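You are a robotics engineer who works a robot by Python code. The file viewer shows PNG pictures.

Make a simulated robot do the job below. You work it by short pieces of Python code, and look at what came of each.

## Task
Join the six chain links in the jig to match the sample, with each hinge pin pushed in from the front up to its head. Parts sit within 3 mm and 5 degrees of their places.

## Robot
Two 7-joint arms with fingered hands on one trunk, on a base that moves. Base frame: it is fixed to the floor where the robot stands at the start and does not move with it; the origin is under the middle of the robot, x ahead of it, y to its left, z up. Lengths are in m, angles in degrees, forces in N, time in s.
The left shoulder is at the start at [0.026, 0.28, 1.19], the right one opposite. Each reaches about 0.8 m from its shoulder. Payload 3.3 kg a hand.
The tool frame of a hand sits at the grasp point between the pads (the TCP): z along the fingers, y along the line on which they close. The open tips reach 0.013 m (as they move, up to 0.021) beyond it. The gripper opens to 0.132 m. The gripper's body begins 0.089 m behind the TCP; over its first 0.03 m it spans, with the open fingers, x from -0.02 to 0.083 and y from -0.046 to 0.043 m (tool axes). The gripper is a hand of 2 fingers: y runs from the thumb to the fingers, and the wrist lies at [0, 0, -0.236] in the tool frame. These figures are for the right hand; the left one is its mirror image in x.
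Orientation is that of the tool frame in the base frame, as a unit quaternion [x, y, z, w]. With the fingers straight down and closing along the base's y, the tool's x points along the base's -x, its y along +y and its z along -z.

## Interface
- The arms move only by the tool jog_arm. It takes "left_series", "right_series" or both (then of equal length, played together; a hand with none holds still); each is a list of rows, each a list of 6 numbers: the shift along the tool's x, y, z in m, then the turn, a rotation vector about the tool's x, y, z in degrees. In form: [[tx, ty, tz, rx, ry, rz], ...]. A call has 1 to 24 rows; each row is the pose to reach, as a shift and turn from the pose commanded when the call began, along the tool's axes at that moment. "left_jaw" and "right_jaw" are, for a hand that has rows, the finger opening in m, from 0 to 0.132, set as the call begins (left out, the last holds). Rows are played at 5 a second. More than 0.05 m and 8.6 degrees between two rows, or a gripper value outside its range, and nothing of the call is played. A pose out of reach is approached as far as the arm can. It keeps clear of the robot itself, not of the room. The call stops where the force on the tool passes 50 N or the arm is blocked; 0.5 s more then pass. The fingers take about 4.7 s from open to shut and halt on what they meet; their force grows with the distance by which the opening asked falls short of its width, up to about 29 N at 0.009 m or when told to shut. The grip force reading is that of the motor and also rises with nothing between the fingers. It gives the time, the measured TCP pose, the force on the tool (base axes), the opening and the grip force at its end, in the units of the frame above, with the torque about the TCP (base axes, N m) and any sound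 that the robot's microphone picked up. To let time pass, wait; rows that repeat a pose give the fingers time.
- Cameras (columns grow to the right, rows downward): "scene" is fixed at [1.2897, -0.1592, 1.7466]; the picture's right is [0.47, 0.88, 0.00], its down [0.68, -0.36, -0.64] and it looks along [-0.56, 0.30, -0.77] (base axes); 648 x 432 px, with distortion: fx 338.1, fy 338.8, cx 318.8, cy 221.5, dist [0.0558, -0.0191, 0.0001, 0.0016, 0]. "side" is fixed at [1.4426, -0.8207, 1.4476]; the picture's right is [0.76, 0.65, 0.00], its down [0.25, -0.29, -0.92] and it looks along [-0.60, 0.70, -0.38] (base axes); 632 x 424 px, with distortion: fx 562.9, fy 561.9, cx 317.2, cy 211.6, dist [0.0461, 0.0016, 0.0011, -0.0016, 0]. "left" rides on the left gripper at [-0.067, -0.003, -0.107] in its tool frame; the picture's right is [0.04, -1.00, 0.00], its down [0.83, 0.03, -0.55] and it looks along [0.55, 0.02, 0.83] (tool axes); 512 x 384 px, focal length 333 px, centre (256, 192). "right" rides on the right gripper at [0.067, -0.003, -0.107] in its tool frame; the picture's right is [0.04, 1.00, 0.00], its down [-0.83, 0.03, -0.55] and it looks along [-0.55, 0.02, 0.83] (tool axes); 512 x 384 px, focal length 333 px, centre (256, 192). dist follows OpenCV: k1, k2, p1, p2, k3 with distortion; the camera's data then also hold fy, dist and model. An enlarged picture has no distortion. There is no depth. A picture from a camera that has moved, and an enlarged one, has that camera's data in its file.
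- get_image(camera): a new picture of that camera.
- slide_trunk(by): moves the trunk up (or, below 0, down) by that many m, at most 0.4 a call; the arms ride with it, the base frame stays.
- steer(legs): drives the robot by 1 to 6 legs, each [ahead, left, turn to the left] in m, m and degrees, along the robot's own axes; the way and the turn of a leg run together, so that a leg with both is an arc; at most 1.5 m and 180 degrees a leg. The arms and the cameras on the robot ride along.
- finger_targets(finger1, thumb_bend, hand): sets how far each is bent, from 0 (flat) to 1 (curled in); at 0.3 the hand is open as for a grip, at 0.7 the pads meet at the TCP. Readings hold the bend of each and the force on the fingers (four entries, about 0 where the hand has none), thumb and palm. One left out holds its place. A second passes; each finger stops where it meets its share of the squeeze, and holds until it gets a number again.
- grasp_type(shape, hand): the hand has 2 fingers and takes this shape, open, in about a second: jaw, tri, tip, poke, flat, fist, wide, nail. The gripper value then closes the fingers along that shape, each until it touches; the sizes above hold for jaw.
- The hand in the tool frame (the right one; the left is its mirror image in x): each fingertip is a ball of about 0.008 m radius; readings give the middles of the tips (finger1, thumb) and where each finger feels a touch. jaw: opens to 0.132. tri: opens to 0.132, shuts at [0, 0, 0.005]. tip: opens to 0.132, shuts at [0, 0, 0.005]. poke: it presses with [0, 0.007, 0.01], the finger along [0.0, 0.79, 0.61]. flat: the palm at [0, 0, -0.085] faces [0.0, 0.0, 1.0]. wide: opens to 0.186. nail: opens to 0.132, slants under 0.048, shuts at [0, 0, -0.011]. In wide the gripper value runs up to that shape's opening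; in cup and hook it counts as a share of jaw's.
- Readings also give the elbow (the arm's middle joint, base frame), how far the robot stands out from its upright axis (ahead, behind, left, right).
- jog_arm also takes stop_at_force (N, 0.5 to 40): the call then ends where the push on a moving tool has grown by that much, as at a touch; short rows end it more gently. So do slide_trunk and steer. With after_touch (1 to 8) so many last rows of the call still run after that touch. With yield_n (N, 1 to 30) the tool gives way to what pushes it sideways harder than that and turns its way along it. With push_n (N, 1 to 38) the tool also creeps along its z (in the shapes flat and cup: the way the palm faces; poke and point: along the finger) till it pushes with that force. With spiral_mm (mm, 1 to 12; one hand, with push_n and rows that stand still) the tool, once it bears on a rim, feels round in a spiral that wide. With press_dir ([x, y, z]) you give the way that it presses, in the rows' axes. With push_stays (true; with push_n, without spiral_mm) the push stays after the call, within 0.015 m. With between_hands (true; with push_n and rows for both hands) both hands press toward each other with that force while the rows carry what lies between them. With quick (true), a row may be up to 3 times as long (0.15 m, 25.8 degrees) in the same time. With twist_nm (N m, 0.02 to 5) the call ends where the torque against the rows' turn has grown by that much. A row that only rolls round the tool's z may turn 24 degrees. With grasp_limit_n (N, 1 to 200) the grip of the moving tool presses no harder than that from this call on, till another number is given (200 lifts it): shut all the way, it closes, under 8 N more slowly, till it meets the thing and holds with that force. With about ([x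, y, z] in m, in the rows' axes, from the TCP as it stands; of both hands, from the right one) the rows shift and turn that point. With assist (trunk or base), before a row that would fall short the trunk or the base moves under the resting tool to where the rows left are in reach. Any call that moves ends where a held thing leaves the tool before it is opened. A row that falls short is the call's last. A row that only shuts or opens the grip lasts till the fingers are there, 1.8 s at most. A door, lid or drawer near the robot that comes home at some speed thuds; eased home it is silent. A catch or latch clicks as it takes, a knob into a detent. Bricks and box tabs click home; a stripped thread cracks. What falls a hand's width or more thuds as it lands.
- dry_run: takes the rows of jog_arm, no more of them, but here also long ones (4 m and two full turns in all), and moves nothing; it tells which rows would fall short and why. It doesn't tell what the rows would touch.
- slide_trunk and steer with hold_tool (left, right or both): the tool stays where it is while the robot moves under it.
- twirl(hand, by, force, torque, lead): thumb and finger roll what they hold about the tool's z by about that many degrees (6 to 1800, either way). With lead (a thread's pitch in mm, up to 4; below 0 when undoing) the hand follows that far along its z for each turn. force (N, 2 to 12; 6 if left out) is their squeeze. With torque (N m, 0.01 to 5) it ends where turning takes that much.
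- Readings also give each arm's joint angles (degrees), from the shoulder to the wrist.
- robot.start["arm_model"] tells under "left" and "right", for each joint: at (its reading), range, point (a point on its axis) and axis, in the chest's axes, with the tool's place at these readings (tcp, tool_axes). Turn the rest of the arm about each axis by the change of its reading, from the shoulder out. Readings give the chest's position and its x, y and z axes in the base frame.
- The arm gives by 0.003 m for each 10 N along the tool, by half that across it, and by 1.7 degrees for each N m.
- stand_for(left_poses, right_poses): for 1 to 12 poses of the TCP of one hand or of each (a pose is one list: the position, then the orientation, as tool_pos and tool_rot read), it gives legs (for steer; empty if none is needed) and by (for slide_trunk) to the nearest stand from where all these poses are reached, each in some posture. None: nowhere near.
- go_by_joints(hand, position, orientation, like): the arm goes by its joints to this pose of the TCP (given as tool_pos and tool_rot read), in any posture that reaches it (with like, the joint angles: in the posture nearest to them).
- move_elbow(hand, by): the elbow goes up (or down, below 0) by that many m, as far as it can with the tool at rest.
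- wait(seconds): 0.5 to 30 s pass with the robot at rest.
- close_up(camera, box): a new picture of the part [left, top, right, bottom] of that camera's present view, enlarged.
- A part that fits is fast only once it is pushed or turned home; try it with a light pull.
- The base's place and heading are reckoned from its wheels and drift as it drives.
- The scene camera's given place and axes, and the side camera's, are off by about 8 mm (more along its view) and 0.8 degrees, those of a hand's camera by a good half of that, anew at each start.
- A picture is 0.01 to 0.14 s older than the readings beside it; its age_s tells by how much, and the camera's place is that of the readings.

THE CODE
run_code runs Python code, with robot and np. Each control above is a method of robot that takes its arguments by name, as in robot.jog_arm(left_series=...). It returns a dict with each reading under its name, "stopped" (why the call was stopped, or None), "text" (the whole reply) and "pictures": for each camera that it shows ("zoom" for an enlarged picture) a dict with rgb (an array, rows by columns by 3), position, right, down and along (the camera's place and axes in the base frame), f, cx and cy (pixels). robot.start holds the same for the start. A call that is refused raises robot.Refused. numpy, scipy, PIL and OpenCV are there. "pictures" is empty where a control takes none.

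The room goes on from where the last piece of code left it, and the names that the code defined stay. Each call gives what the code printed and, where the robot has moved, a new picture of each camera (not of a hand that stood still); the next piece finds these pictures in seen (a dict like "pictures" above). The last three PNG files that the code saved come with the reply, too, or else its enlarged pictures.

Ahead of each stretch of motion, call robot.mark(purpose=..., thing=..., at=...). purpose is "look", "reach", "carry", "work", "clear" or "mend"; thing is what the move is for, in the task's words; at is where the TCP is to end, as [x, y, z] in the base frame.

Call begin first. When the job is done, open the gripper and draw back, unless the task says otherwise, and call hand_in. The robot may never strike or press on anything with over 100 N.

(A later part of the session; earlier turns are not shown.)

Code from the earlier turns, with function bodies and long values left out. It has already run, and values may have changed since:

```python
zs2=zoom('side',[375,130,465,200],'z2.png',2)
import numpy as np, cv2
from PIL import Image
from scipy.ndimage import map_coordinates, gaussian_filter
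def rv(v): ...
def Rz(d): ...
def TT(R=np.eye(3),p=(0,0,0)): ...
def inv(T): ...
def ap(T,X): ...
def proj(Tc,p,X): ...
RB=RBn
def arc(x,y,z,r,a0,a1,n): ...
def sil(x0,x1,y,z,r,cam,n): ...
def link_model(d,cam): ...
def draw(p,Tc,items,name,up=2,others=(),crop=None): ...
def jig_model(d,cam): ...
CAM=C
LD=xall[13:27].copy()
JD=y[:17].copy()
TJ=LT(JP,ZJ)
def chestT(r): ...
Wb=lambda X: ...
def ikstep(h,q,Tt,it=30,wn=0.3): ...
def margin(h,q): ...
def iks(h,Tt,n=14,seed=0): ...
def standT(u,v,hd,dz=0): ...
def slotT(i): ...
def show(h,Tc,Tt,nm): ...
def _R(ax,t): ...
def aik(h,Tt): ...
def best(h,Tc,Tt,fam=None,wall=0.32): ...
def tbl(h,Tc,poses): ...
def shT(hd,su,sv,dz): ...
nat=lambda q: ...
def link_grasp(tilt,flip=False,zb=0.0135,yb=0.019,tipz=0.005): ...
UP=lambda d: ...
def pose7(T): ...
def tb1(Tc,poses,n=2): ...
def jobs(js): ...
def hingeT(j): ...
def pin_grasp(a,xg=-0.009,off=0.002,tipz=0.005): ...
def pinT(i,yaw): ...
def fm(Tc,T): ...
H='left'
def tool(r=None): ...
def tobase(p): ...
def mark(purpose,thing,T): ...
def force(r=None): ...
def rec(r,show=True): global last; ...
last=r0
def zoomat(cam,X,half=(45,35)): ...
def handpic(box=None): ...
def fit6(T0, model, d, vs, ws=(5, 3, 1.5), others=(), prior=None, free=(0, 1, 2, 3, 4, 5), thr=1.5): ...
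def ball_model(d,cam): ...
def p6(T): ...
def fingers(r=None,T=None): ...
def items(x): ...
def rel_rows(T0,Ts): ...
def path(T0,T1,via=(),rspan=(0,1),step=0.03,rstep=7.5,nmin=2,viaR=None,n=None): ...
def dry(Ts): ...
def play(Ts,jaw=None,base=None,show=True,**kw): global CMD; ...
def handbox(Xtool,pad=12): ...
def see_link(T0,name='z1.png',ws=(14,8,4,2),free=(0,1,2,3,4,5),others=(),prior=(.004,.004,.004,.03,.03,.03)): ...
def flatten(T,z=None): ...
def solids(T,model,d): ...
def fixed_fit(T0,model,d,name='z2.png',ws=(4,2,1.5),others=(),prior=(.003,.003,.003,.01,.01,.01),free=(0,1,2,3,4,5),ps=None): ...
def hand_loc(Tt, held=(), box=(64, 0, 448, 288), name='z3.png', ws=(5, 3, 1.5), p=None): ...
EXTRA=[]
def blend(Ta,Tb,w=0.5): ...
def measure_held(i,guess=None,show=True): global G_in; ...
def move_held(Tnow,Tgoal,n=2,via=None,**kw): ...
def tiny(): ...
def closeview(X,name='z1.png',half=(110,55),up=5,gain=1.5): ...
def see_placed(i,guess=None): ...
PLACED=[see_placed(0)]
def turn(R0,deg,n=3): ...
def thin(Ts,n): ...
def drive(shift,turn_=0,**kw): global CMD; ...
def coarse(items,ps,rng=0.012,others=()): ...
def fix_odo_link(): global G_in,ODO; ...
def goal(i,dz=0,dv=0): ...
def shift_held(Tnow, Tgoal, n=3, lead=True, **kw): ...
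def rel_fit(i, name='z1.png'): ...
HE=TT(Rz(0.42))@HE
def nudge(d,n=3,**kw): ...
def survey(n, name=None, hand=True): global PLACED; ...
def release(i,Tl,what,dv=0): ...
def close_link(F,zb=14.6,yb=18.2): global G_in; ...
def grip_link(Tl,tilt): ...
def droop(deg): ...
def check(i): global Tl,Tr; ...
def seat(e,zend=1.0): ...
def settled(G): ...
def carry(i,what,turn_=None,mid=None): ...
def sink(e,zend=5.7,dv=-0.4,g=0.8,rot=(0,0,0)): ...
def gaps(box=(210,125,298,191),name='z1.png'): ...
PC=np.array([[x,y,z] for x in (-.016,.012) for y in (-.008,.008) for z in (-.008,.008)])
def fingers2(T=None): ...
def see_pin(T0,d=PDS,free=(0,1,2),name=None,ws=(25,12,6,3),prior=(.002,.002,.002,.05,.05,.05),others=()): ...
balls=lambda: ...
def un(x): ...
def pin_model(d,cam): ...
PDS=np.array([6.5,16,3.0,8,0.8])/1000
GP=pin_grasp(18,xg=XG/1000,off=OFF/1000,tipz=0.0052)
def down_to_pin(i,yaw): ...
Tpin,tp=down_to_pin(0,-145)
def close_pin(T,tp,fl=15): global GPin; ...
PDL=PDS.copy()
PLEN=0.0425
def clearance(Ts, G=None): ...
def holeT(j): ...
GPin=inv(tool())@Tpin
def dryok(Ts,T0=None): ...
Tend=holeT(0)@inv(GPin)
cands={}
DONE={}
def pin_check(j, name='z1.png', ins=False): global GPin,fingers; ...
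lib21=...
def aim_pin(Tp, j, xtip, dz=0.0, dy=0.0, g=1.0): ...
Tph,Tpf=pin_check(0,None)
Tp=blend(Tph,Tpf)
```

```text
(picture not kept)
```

```python
def push_rows(Tp,j,x1,step=4.0,g=0.8,dz=0.2,dy=0.0):
    x0=ap(inv(holeT(j))@Tp,[PLEN,0,0])[0]*1000;xs=[x0+1.5]+list(np.linspace(x0+1.5,x1,int(np.ceil((x1-x0-1.5)/step))+1)[1:])
    return [aim_pin(Tp,j,x_,dz,dy,g) for x_ in xs]
mark('work','push the first hinge pin in',holeT(0)@inv(GPin))
r=play(push_rows(Tp,0,26),stop_at_force=7)
Tph,Tpf=pin_check(0,'z1.png',True);print(last['left_finger forces'])
```

```text
t 142.7 stop: None | tcp [0.4996 0.091  0.8873] F [-0.7  0.5  0. ] w 0.007 gf 14.8 q [-17   7  90  36 -54  23  66] chest z 1.4396
    ['left_touch: [[0.0003, 0.0078, 0.0057], [0.0001, -0.0054, 0.0049]]', "left joints allow a turn about the tool's z of: [360.0, -120.0]"]
    off aim [-0.15 -0.08 -0.97] [-0.12  0.03 -0.35] tips [  0.1  13.2   4.6   0.3 -10.6   5. ]
pin fit [(0.15, 69)] vs guess [-0.1  -0.07 -0.03 -0.    0.19  0.76]
read  tip [24.68 -0.01 -0.24] head [-17.82  -0.39   0.2 ] yaw,rise [ 0.5 -0.6]
hand  tip [24.34  0.08 -0.15] head [-18.16  -0.27   0.43] yaw,rise [ 0.47 -0.79]
fixed tip [25.2   0.09  1.08] head [-17.3   -0.26   0.52] yaw,rise [0.48 0.75]
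tips in pin [-10.1  11.4   1.5  -9.1 -12.4   1.2] [113, 155, 134, 116, 16, 0, 0] [(0.42, 58), (0.39, 40)]
[15.6, 0.0, 0.1, 0.0, 15.5, 0.1]
at 143 s; pictures: scene, left, side, z1.png
```

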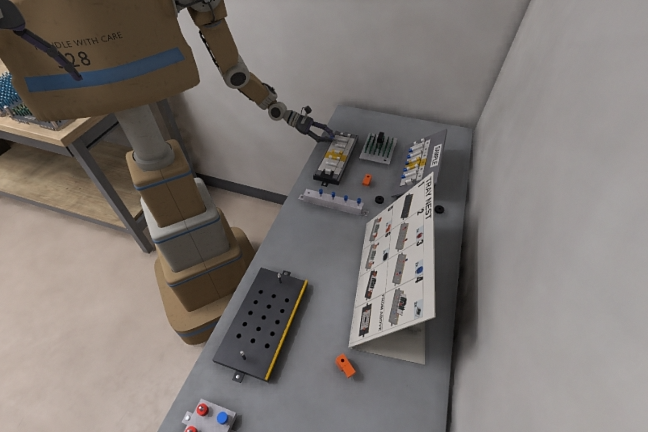

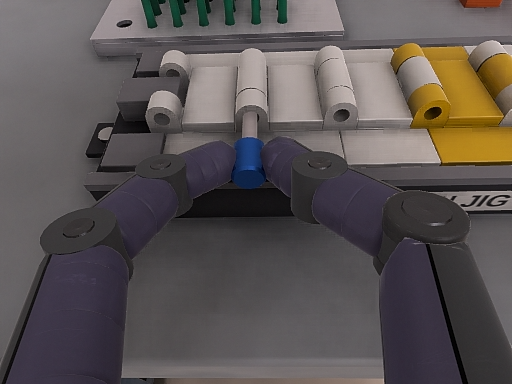

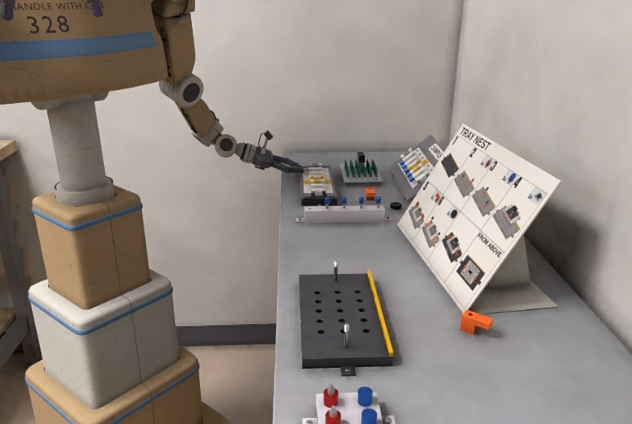

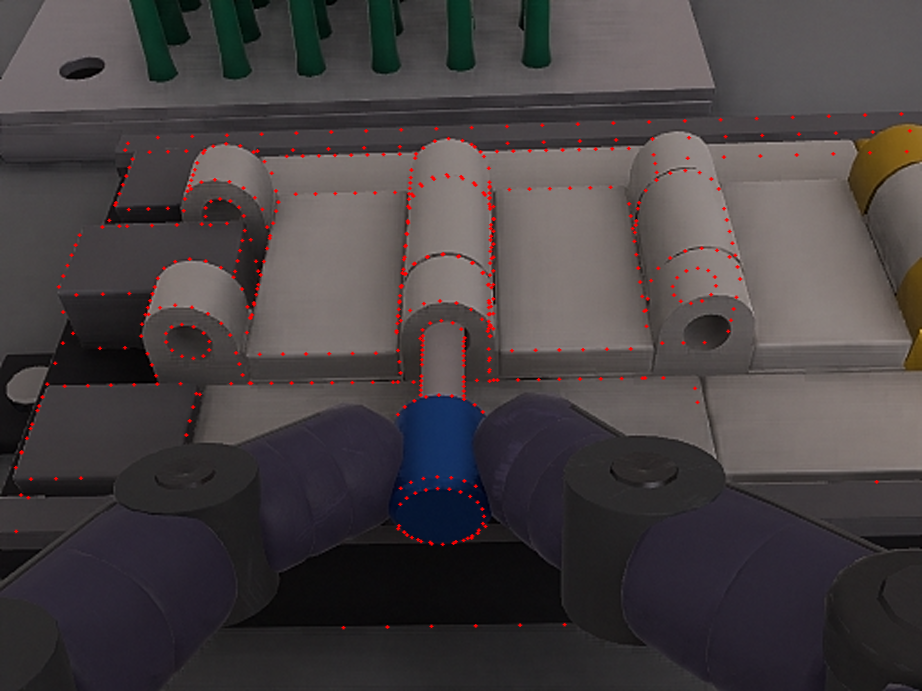

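```python
T0=tool()
r=play([TT(p=[d/1000,0,0])@T0 for d in (4,8,11,13.5,15.5,17,18.2,19.4,20.6,21.8)],stop_at_force=14)
Tph,Tpf=pin_check(0,None,True);print(last['left_finger forces'],last['left_torque']);gaps((190,100,310,190))
```

```text
t 145.0 stop: None | tcp [0.5169 0.091  0.8867] F [-6.8 -1.5  2.1] w 0.0069 gf 15.1 q [-16  10  88  33 -52  24  66] chest z 1.4392
    ['left_touch: [[0.0002, 0.0078, 0.0052], [0.0004, -0.0073, 0.0084]]', "left joints allow a turn about the tool's z of: [350.0, -120.0]"]
    off aim [-4.47 -0.01 -0.6 ] [-0.09  0.03 -0.06] tips [  0.1  13.2   4.6   0.3 -10.6   5. ]
pin fit [(0.14, 44)] vs guess [-0.02  0.04  0.08  0.   -0.49 -0.2 ]
read  tip [41.99 -0.19 -0.43] head [-0.51 -0.38 -0.33] yaw,rise [ 0.25 -0.14]
hand  tip [42.89 -0.66 -1.16] head [ 0.39 -0.8  -0.94] yaw,rise [ 0.19 -0.3 ]
fixed tip [42.58 -0.67 -1.24] head [ 0.08 -0.8  -0.75] yaw,rise [ 0.19 -0.65]
tips in pin [-10.1  11.3   1.5  -9.1 -12.5   1.2] [98, 141, 109, 81, 9, 0, 0] [(0.46, 23), (0.1, 15)]
[15.9, 0.1, 0.0, 0.0, 23.3, 0.1] [-0.02, -0.03, -0.13]
at 145 s; pictures: scene, left, side, z1.png
```

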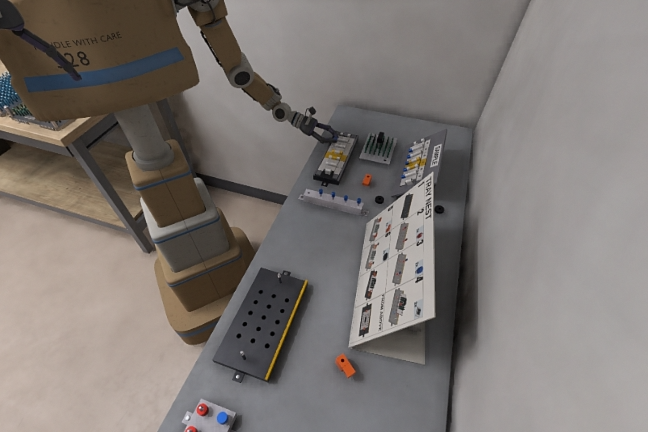

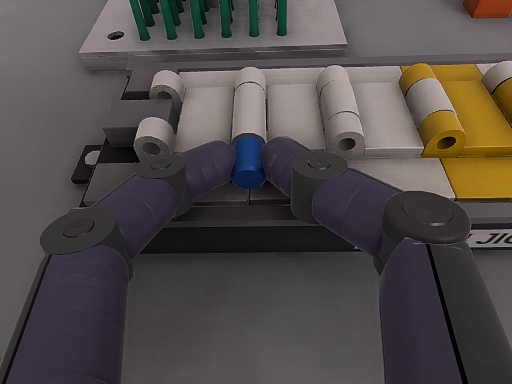

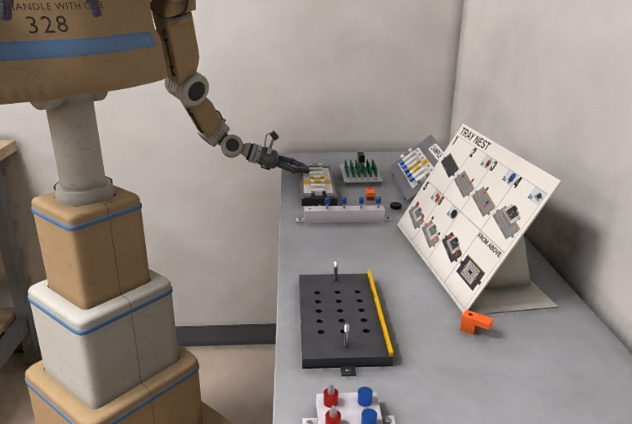

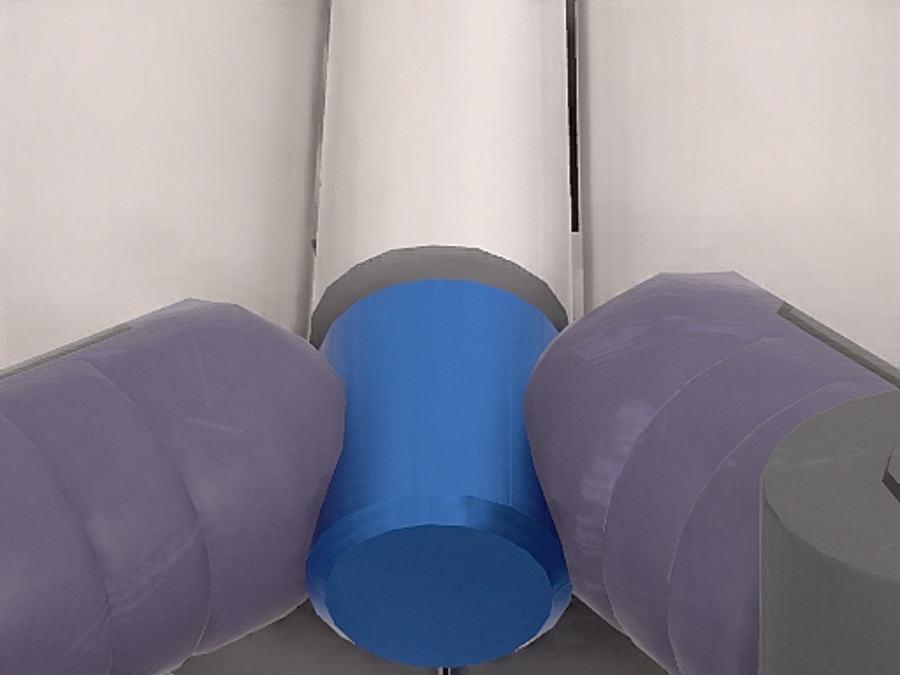

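```python
T0=tool();Tpin=tool()@GPin
r=play([TT(p=[d/1000,0.0003,0.0005])@T0 for d in (-3,-3.6,-3.7,-3.8,-7.2)],jaw=0.017)
Tpin=see_pin(Tpin,PDS,(0,1,2),None,prior=(.002,)*3+(.02,)*3);print('tips in pin',(ap(inv(Tpin)@tool(),last['left_fingertips'])*1000).round(1).ravel());gaps((190,95,310,185))
```

```text
t 146.4 stop: None | tcp [0.5136 0.0899 0.8872] F [0.1 0.1 0.2] w 0.0149 gf 0.0 q [-16   9  89  35 -52  23  66] chest z 1.4388
    ["left joints allow a turn about the tool's z of: [350.0, -120.0]"]
    off aim [ 3.89 -1.4   0.  ] [ 0.11 -0.04  0.21] tips [  0.3  16.5   5.6  -0.4 -16.9   4.7]
pin fit [(0.64, 59)] vs guess [-5.18 -1.43  5.5   0.    0.    0.  ]
tips in pin [ -7.5  15.   -4.   -7.  -18.4  -3. ]
at 146 s; pictures: scene, left, side, z1.png
```

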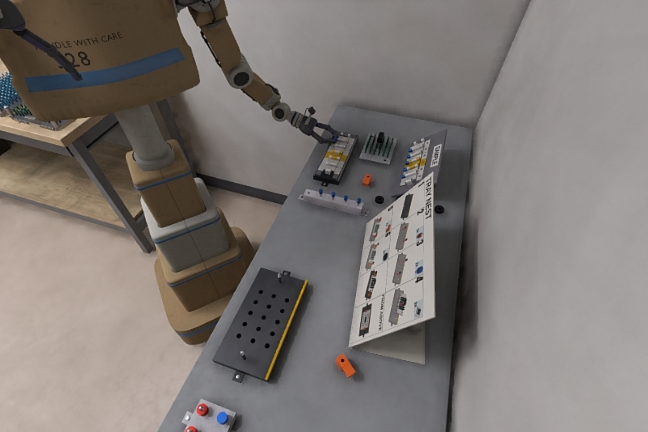

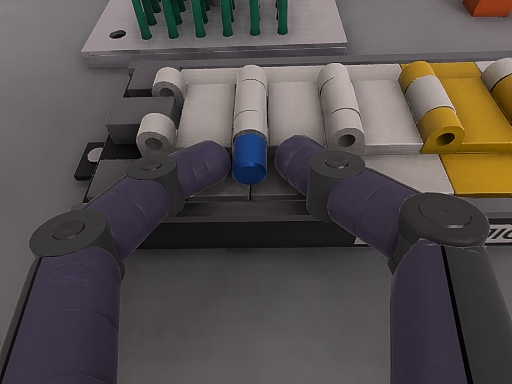

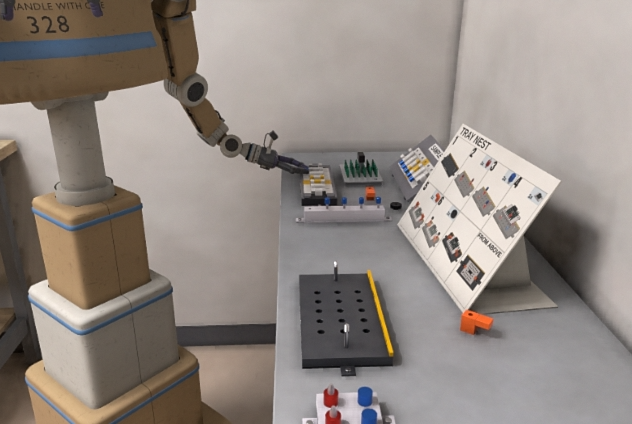

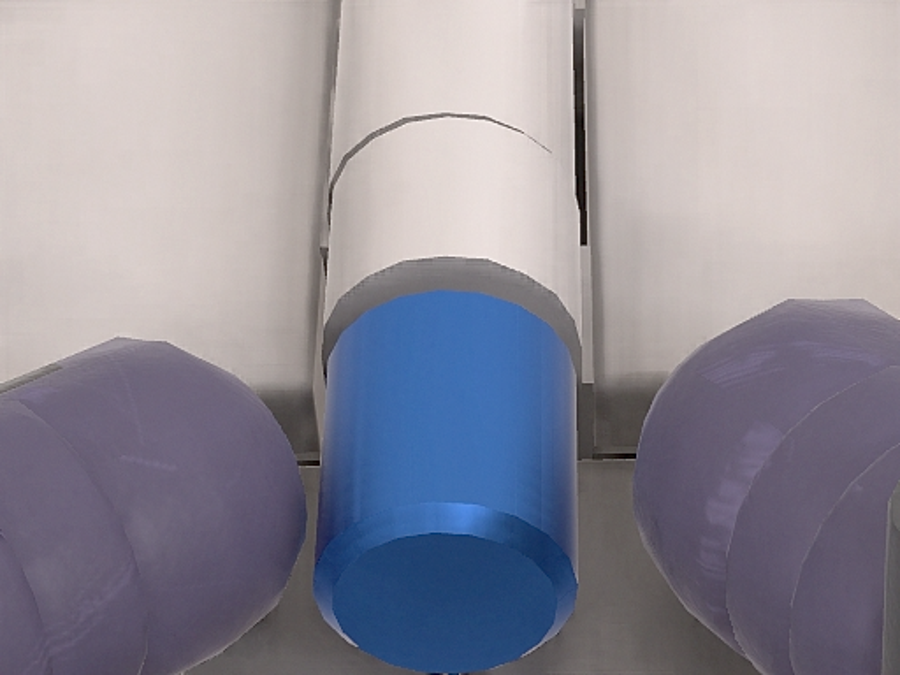

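```python
lib22=r'''
def blue(p):
    q=dict(p);a=p['rgb'].astype(float);b=np.clip((a[...,2]-a[...,0])/(a[...,2]+a[...,0]+25),0,0.35)*400
    q['g']=gaussian_filter(np.repeat(b[...,None],3,2),(0.7,0.7,0));return q
def head_model(d,cam):
    R,HL,r,SL,ch=d;a=np.degrees(np.arctan2(cam[2],cam[1]))
    E=sil(-HL+ch,-ch,0,0,R,cam,10)+[arc(-ch,0,0,R,a-80,a+80,16),arc(-HL+ch,0,0,R,a+100,a+260,16)]
    return np.concatenate([e[0] for e in E]),np.concatenate([e[1] for e in E]),[]
def see_head(T0,prior=(.002,)*3+(.02,)*3,free=(0,1,2),Tt=None):
    Tt=tool() if Tt is None else Tt;p=blue(handpic(handbox(ap(inv(Tt)@T0,PC),10)))
    T,e=fit6(T0,head_model,PDS,[(p,Tt@HE)],(30,12,5,3),[fingers2(Tt)],prior,free,thr=12)
    print('head fit',e,p6(inv(T0)@T)[:3],'tips in pin',(ap(inv(T)@Tt,last['left_fingertips'])*1000).round(1).ravel());return T
'''
exec(lib22)
Tpin=see_head(TT(p=[0.0025,0,0])@tool()@GPin);tiny()
```

```text
head fit [(0.92, 47)] [ 0.14 -0.16 -0.71] tips in pin [-12.   14.8   1.7 -11.6 -18.6   2.7]
at 146 s; pictures: z0.png
```

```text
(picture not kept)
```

```python
r=play([TT(p=[-0.0008,0.0009,-0.0004])@tool()]*4,jaw=0.0,grasp_limit_n=18)
Tpin=see_head(Tpin);GPin=inv(tool())@Tpin
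if r['left_gripper_force']>12 and r['left_grip_width']>0.003:
    T0=tool()
    r=play([TT(p=[d/1000,0,0])@T0 for d in (1.2,2.4,3.6,4.8,6,7)],stop_at_force=14)
    Tpin=see_head(tool()@GPin);GPin=inv(tool())@Tpin;print(last['left_finger forces'],last['left_torque'])
gaps((190,95,310,185))
```

```text
t 147.4 stop: None | tcp [0.5133 0.0913 0.887 ] F [ 0.2  0.1 -0.3] w 0.0083 gf 17.6 q [-16   9  89  35 -53  23  66] chest z 1.4388
    ['left_mean force: [0.24, 0.04, -0.15]', 'left_touch: [[-0.0002, 0.0067, 0.0051], [0.0012, -0.0054, 0.0052]]', 'right_mean force: [0.13, -0.08, 0.26]', "left joints allow a turn about the tool's z of: [350.0, -120.0]"]
    off aim [0.43 0.58 0.2 ] [0.01 0.2  0.14] tips [ -0.3  11.5   5.4   0.4 -10.5   3.6]
head fit [(0.37, 24)] [-1.67  1.07  0.5 ] tips in pin [-10.5  10.3   1.6 -11.7 -11.8   1.6]
t 149.1 stop: None | tcp [0.5178 0.0894 0.888 ] F [-5.  -0.6  0.1] w 0.0083 gf 17.9 q [-16  10  89  34 -52  23  66] chest z 1.4392
    ['left_touch: [[0.0003, 0.008, 0.0049], [0.001, -0.0056, 0.0063]]', "left joints allow a turn about the tool's z of: [350.0, -120.0]"]
    off aim [-2.45 -1.93  1.  ] [-0.06 -0.08 -0.17] tips [ -0.3  11.5   5.4   0.4 -10.5   3.6]
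head fit [(0.2, 22)] [-0.24  0.1  -0.44] tips in pin [-10.3  10.2   2.  -11.5 -11.9   2. ]
[15.3, 0.0, 0.0, 0.1, 17.0, 0.2] [0.01, 0.01, -0.05]
at 149 s; pictures: scene, left, side, z1.png
```

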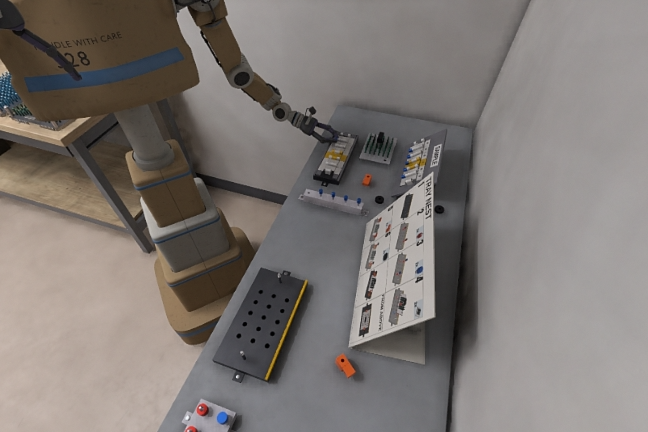

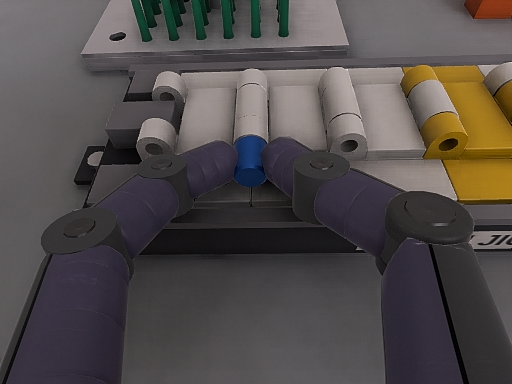

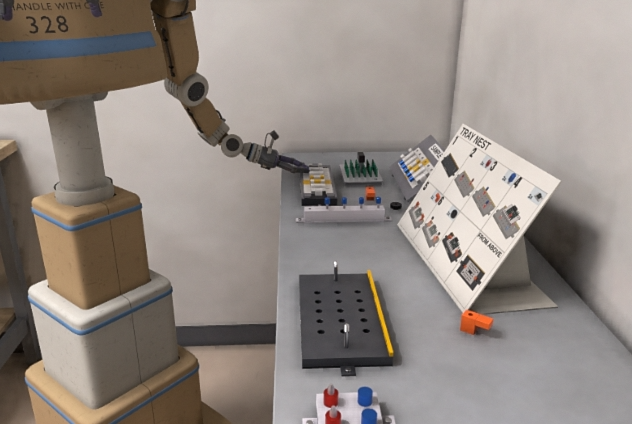

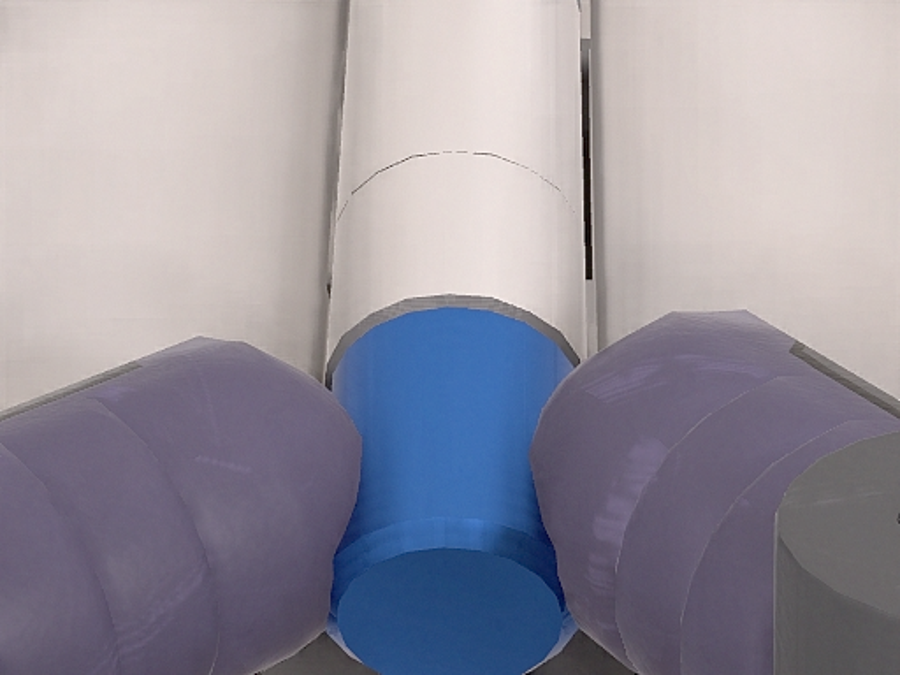

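```python
T0=tool()
r=play([TT(p=[d/1000,0,0])@T0 for d in (1.5,3,4.5,5.5)],stop_at_force=12)
Tpin=see_head(tool()@GPin);GPin=inv(tool())@Tpin;print(last['left_finger forces'],last['left_torque'])
gaps((190,95,310,185))
```

```text
t 150.2 stop: None | tcp [0.5174 0.0908 0.8876] F [-12.1  -0.9   1. ] w 0.0086 gf 18.3 q [-15  10  89  34 -52  22  66] chest z 1.4396
    ['left_touch: [[-0.0007, 0.008, 0.0057], [0.0012, -0.0073, 0.0067]]', "left joints allow a turn about the tool's z of: [350.0, -120.0]"]
    off aim [-5.87  1.34 -0.4 ] [-0.06  0.02  0.09] tips [ 0.  13.4  5.  -0.6 -9.7  4. ]
head fit [(0.39, 24)] [-0.62  0.31 -0.01] tips in pin [-10.2  11.7   1.9 -10.2 -11.4   2.8]
[19.3, 0.1, 0.1, 0.0, 24.1, 0.0] [-0.04, 0.03, -0.06]
at 150 s; pictures: scene, side, z1.png
```

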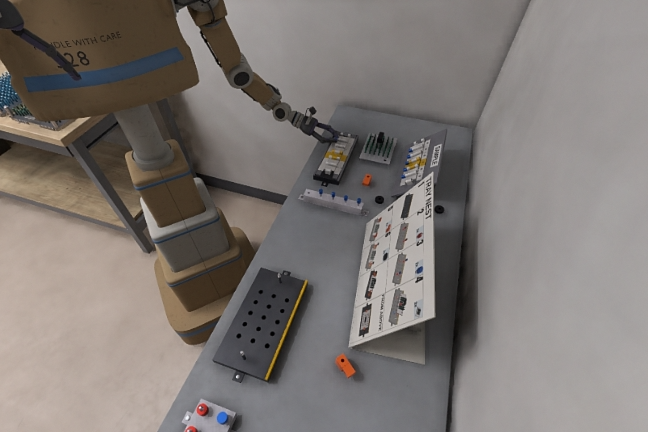

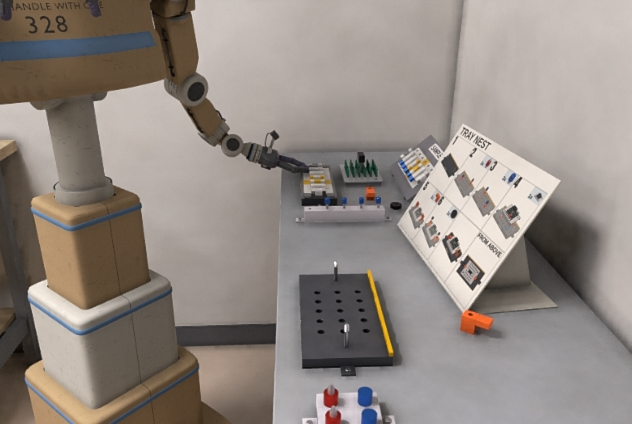

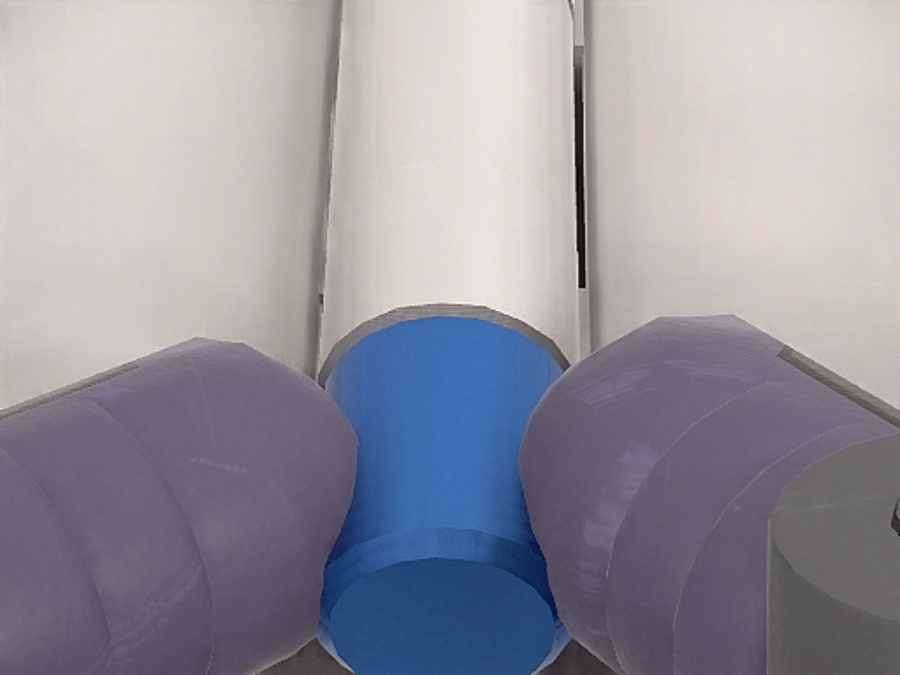

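```python
mark('work','try the first hinge pin with a light pull',tool())
T0=tool()
r=play([TT(p=[d/1000,0,0])@T0 for d in (-4,-7.5,-9.5,-11,-11,-11)])
Tpin=see_head(tool()@GPin);GPin=inv(tool())@Tpin;print(last['left_finger forces'],RB.T@last['left_mean force'])
gaps((190,95,310,185))
```

```text
t 151.4 stop: None | tcp [0.5152 0.09   0.8864] F [ 0.1 -0.6  0.1] w 0.0086 gf 8.2 q [-16   9  89  35 -52  23  66] chest z 1.4399
    ['left_mean force: [0.39, -0.18, 0.06]', 'left_touch: [[0.0004, 0.0073, 0.005], [0.0011, -0.0065, 0.0053]]', 'right_mean force: [0.16, 0.16, -0.04]', "left joints allow a turn about the tool's z of: [350.0, -120.0]"]
    off aim [ 8.75 -0.73 -1.2 ] [ 0.15 -0.06 -0.02] tips [ -0.1  11.7   4.5   0.2 -11.9   4.7]
head fit [(0.34, 25)] [ 0.87 -0.69  0.16] tips in pin [-11.4  10.7   2.  -10.6 -12.9   1.7]
[8.4, 0.0, 0.0, 0.1, 8.1, 0.0] [ 0.1574 -0.3997  0.06  ]
at 151 s; pictures: scene, side, z1.png
```

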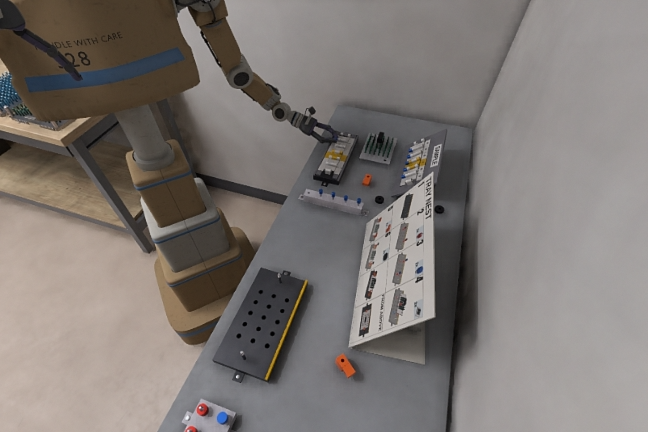

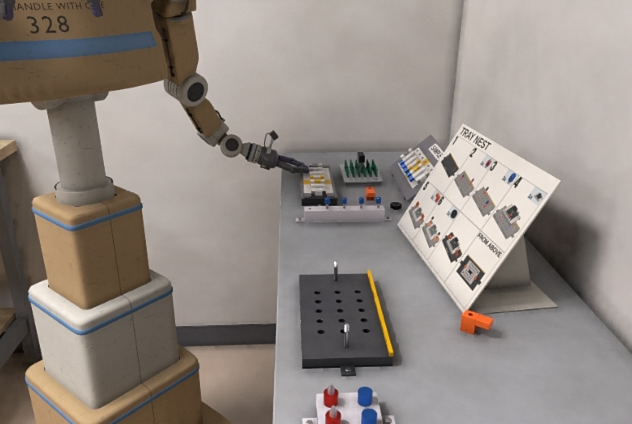

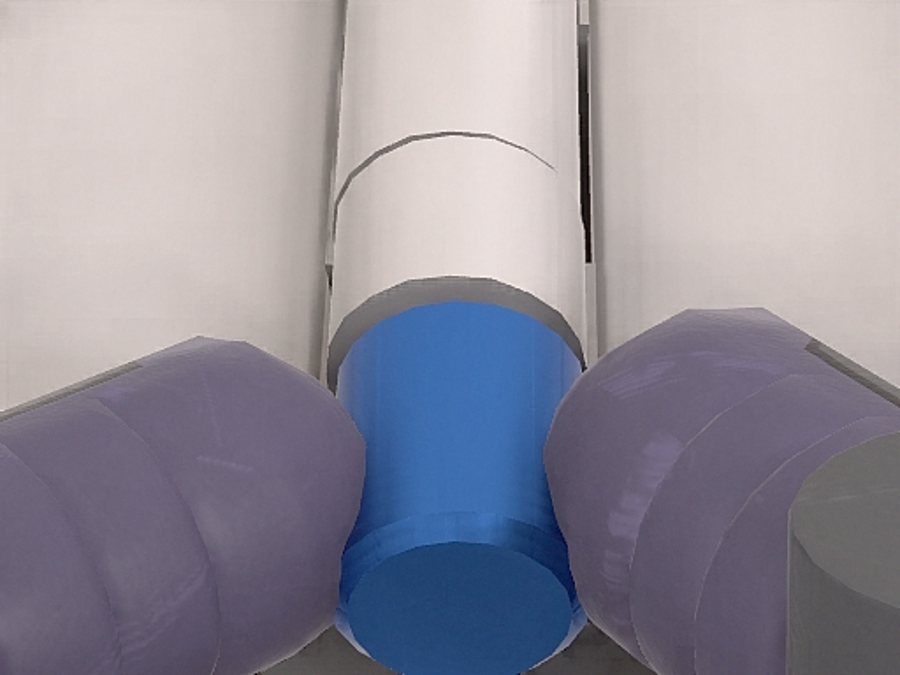

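```python
mark('work','press the first hinge pin home',holeT(0)@inv(GPin))
T0=tool()
r=play([TT(p=[d/1000,0,0])@T0 for d in (1.5,3,5,7,9,11)],stop_at_force=22,jaw=0.0,grasp_limit_n=24)
Tpin=see_head(tool()@GPin);GPin=inv(tool())@Tpin;print(last['left_finger forces'],last['left_torque']);gaps((190,95,310,185),'z1.png')
mark('clear','first hinge pin',TT(p=[-0.025,0,0.004])@tool())
T0=tool()
r=play([TT(p=[d/1000,0,0.0003])@T0 for d in (-4,-6,-6.5,-7)],jaw=0.02)
if r['left_grip_width']>0.015:
    T0=tool();r=play(path(T0,TT(p=[-0.025,0,0.004])@T0,n=3),jaw=0.028)
a=zoomat('side',holeT(0)[:3,3]);u=proj(CAM['side'],a,holeT(0)[:3,3]).astype(int)
i1=a['rgb'][u[1]-35:u[1]+25,u[0]-45:u[0]+105]
i2=zs2['rgb'];M=cv2.getRotationMatrix2D((215,190),-34,1.0);i2=cv2.warpAffine(i2,M,(632,421),flags=cv2.INTER_CUBIC)[155:215,170:320]
Image.fromarray(cv2.resize(np.vstack([i1,i2]),None,fx=6,fy=6,interpolation=cv2.INTER_CUBIC)).save('z2.png')
```

```text
t 153.0 stop: None | tcp [0.5169 0.0903 0.8871] F [-13.4  -1.    4.6] w 0.0089 gf 24.0 q [-15  11  89  32 -53  23  65] chest z 1.4402
    ['left_touch: [[0.0, 0.008, 0.0049], [0.0005, -0.0066, 0.0073]]', "left joints allow a turn about the tool's z of: [350.0, -120.0]"]
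    off aim [-9.31  0.3   0.7 ] [-0.09  0.03 -0.06] tips [ -0.1  11.7   4.5  -0.3 -10.1   3.4]
head fit [(0.19, 21)] [-1.1   0.6  -0.31] tips in pin [-10.3  10.1   2.3 -10.6 -11.7   2.9]
[24.0, 0.0, 0.1, 0.0, 30.4, 0.0] [-0.03, 0.01, -0.08]
t 154.1 stop: None | tcp [0.518  0.093  0.8871] F [-3.5  0.1  2.2] w 0.0191 gf 0.1 q [-15  11  89  32 -53  23  65] chest z 1.4404
    ['left_touch: [[0.0013, 0.0151, 0.0142], [0.002, -0.0161, 0.0129]]', "left joints allow a turn about the tool's z of: [350.0, -120.0]"]
    off aim [ 8.1  2.7 -0.3] [ 0.09 -0.03  0.06] tips [  0.2  16.5   4.6  -0.3 -15.2   2.9]
t 155.1 stop: None | tcp [0.4931 0.0915 0.8911] F [ 0.9 -0.2  0.8] w 0.0295 gf 0.2 q [-17   6  93  38 -56  21  65] chest z 1.4404
    ["left joints allow a turn about the tool's z of: [360.0, -130.0]"]
    off aim [ 0.13 -1.56  0.  ] [-0.    0.07 -0.18] tips [  0.1  22.7   5.2  -0.6 -23.3   4.1]
at 155 s; pictures: scene, left, side, z1.png, z2.png
```

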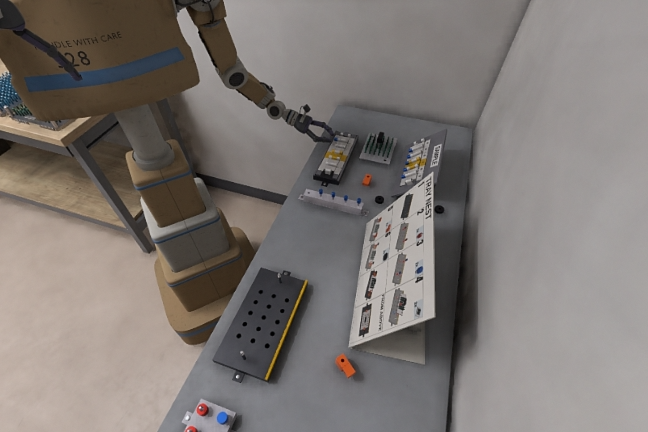

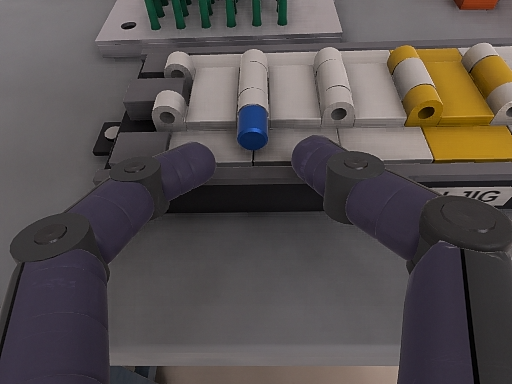

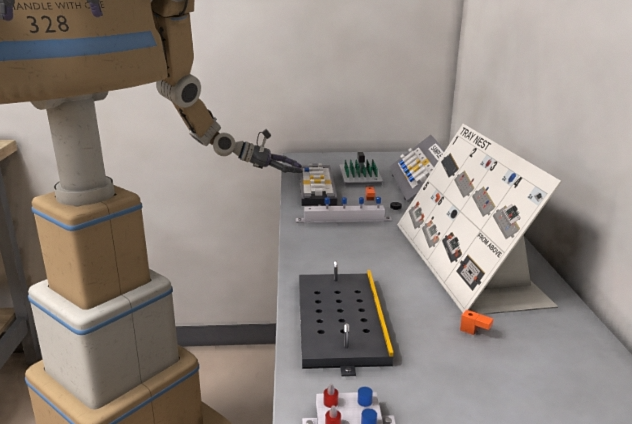

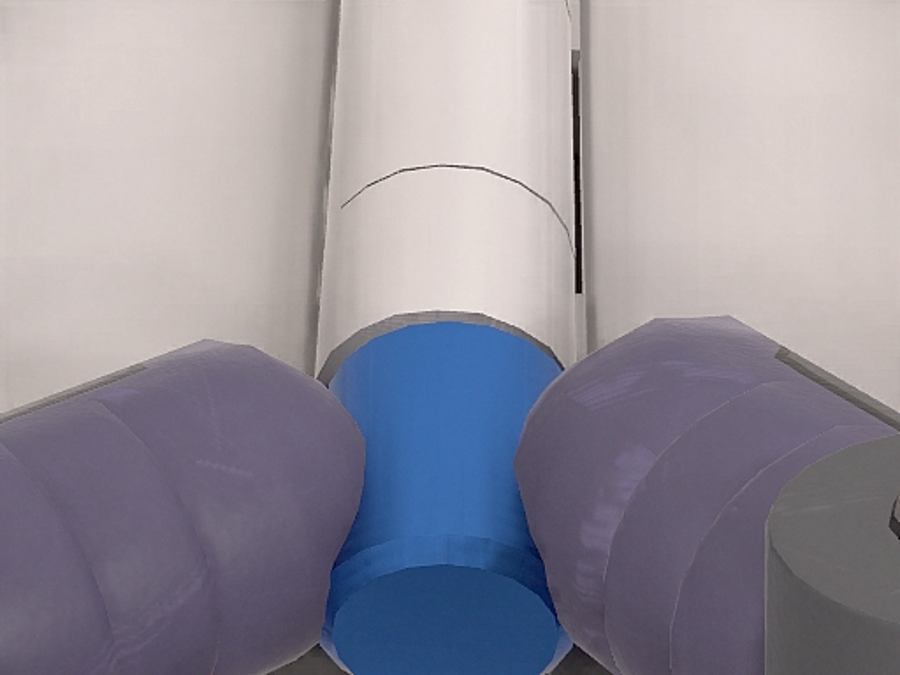

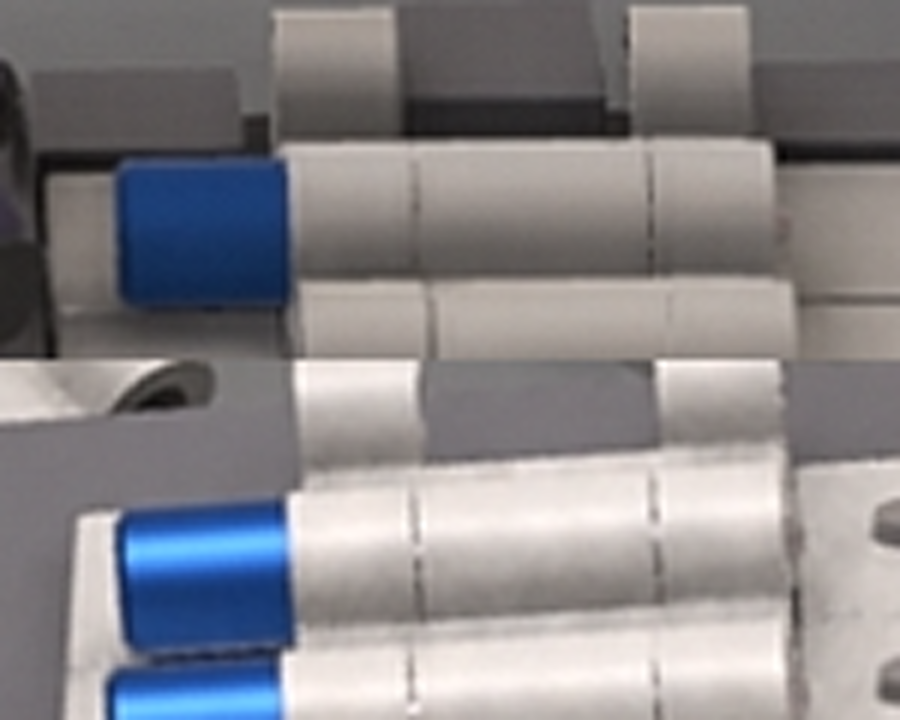

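```python
lib23=r'''
def swingtwist(R0,R1,lead=0.0,n=8):
    z0,z1=R0[:,2],R1[:,2];ax=np.cross(z0,z1);an=np.arctan2(np.linalg.norm(ax),z0@z1);ax/=np.linalg.norm(ax)
    D=(rv(ax*an)@R0).T@R1;tw=np.degrees(np.arctan2(D[1,0],D[0,0]))
    return [rv(ax*an*(u-lead*u*(1-u)))@R0@Rz(tw*u) for u in np.arange(1,n)/n]
def maxstep(T0,Ts): return round(max(np.linalg.norm(p6(inv(a)@b)[3:]) for a,b in zip([T0]+Ts[:-1],Ts)),1),round(max(np.linalg.norm(p6(inv(a)@b)[:3]) for a,b in zip([T0]+Ts[:-1],Ts)))
def to_pin(T0,i,yaw,lead):
    T1=UP(0.026)@pinT(i,yaw)@GP
    return path(T0,T1,via=[T0[:3,3]+[-0.008,-0.03,0.03],[(0.5+T1[0,3])/2,-0.17,0.955],T1[:3,3]+[0,0,0.02]],rspan=(0.0,.94),viaR=None if lead is None else swingtwist(T0[:3,:3],T1[:3,:3],-lead),n=23)
def to_hinge(T0,j,G,lead,mid=(0.48,0.94)):
    T1=TT(p=[-0.05,0,0.0008])@holeT(j)@inv(G)
    return path(T0,T1,via=[T0[:3,3]+[-0.008,0.015,.006],[mid[0]+0.3*(T0[0,3]-0.52),(T0[1,3]+T1[1,3])/2,mid[1]],T1[:3,3]+[-0.018,-0.005,0.012]],rspan=(0.0,.94),viaR=None if lead is None else swingtwist(T0[:3,:3],T1[:3,:3],lead),n=23)
'''
exec(lib23)
XG,OFF=-12.2,1.3;GP=pin_grasp(18,xg=XG/1000,off=OFF/1000,tipz=0.0052)
DONE[0]=TT(p=[0.001,0,0])@holeT(0);EXTRA=[solids(T,pin_model,PDS) for T in DONE.values()]
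for lead in (None,-0.7,0,0.7):
    A=to_pin(tool(),1,-145,lead);Tg=pinT(1,-145)@GP;T2=UP(0.041)@Tg;Bp=to_hinge(T2,1,inv(GP),lead)
    print(lead,maxstep(tool(),A),clearance([tool()]+A),dryok(A)[1][:110]);REM=[2,3,4];print('     ',maxstep(T2,Bp),clearance([T2]+Bp,inv(GP)),dryok(thin(A,6)+[T2]+thin(Bp,17))[1][:130]);REM=[1,2,3,4]
tiny()
```

```text
None (np.float64(7.8), 22) [0.018 0.031 0.073 0.117 0.043 0.011 0.027] every row is in reach
      (np.float64(7.7), 20) [0.038 0.077 0.12  0.01  0.008 0.008] every row is in reach
-0.7 (np.float64(8.1), 22) [0.018 0.031 0.073 0.117 0.043 0.011 0.027] every row is in reach
      (np.float64(8.1), 20) [0.038 0.077 0.12  0.01  0.008 0.008] every row is in reach
0 (np.float64(8.1), 22) [0.018 0.031 0.073 0.117 0.043 0.011 0.027] every row is in reach
      (np.float64(8.0), 20) [0.038 0.077 0.12  0.01  0.008 0.008] every row is in reach
0.7 (np.float64(8.1), 22) [0.018 0.031 0.073 0.117 0.043 0.011 0.027] every row is in reach
      (np.float64(8.1), 20) [0.038 0.077 0.12  0.01  0.008 0.003] every row is in reach
at 155 s; pictures: scene, side, z0.png
```

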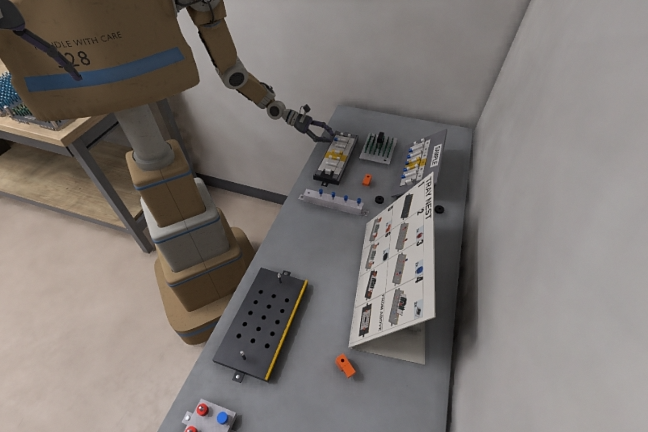

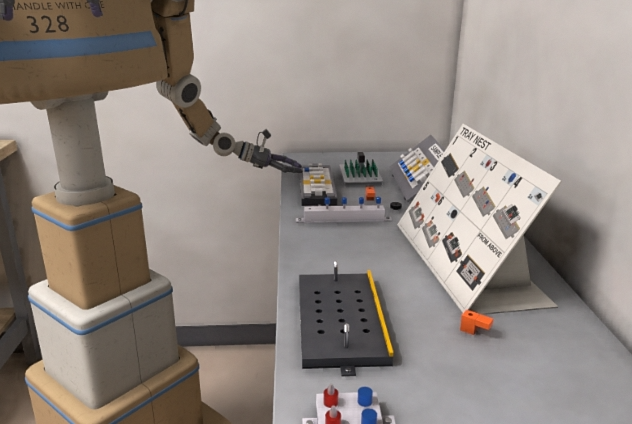

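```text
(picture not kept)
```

```python
def fetch(i,yaw,name,lead=0):
    global Tpin,tp
    A=to_pin(tool(),i,yaw,lead);ok,t=dryok(A);print(t[:150],maxstep(tool(),A),clearance([tool()]+A))
    if not ok: return False
    mark('reach',name+' hinge pin',pinT(i,yaw)@GP)
    r=play(A,jaw=0.028)
    if r['stopped'] or np.linalg.norm(tool()[:3,3]-A[-1][:3,3])>0.006: return False
    o=down_to_pin(i,yaw)
    if o is None: return False
    Tpin,tp=o;see_head(Tpin,prior=(.001,)*6);return True
ok=fetch(1,-145,'second');tiny()
```

```text
every row is in reach (np.float64(8.1), 22) [0.018 0.031 0.073 0.117 0.043 0.011 0.027]
t 161.1 stop: None | tcp [ 0.5669 -0.2324  0.9421] F [-0.1  0.2 -0.1] w 0.0292 gf 0.1 q [  8  19  -9  88  28 -92 -34] chest z 1.4413
    ["left joints allow a turn about the tool's z of: [230.0, -260.0]"]
    off aim [ 1.33 -1.75  2.27] [ 0.04 -0.1   0.33] tips [  0.1  22.7   5.2  -0.3 -22.    3.2]
pin fit [(0.57, 80)] vs guess [-0.37  0.31  0.19  0.    0.    0.  ]
t 162.6 stop: None | tcp [ 0.5648 -0.2307  0.9132] F [ 0.8  0.3 -0.2] w 0.0292 gf 0.1 q [  7  16  -7  82  26 -86 -34] chest z 1.4413
    ["left joints allow a turn about the tool's z of: [270.0, -200.0]"]
    off aim [-0.77  0.36 -1.  ] [-0.12 -0.14 -0.28] tips [  0.1  22.7   5.2  -0.3 -22.    3.2]
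pin fit [(0.81, 85)] vs guess [ 0.67 -0.42 -0.04  0.    0.    0.  ]
pinch point in pin [-11.87  -0.27   1.77]
head fit [(0.55, 52)] [ 0.41  0.05 -0.33] tips in pin [-12.4  22.4   2.1 -14.  -22.3   2.9]
at 163 s; pictures: scene, left, side, z1.png, z0.png
```

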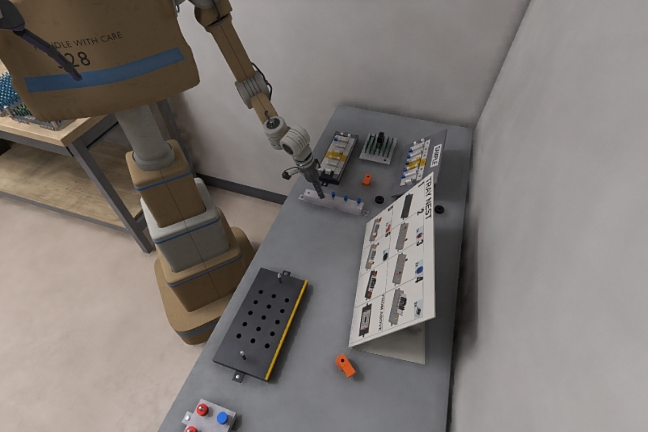

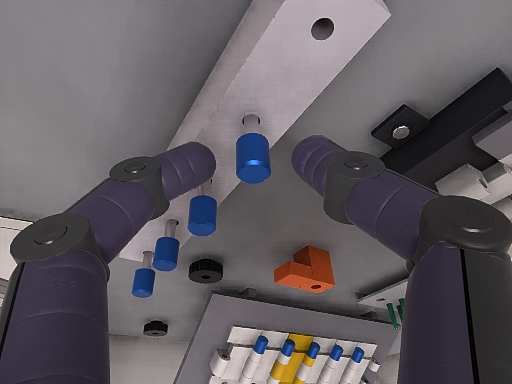

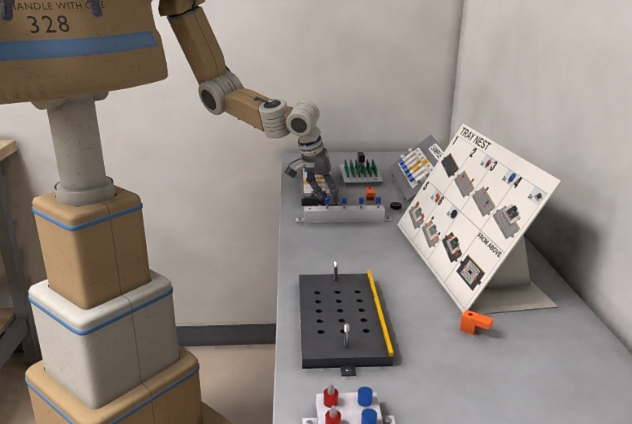

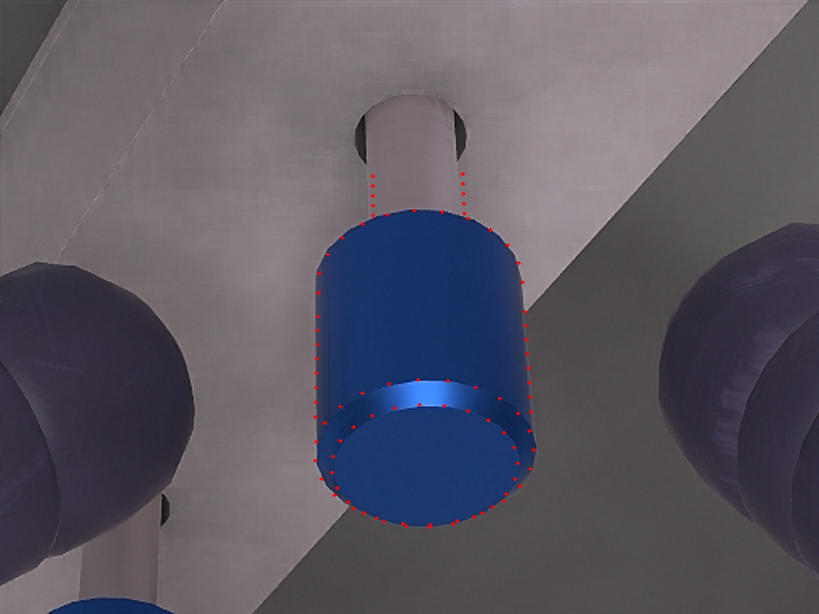

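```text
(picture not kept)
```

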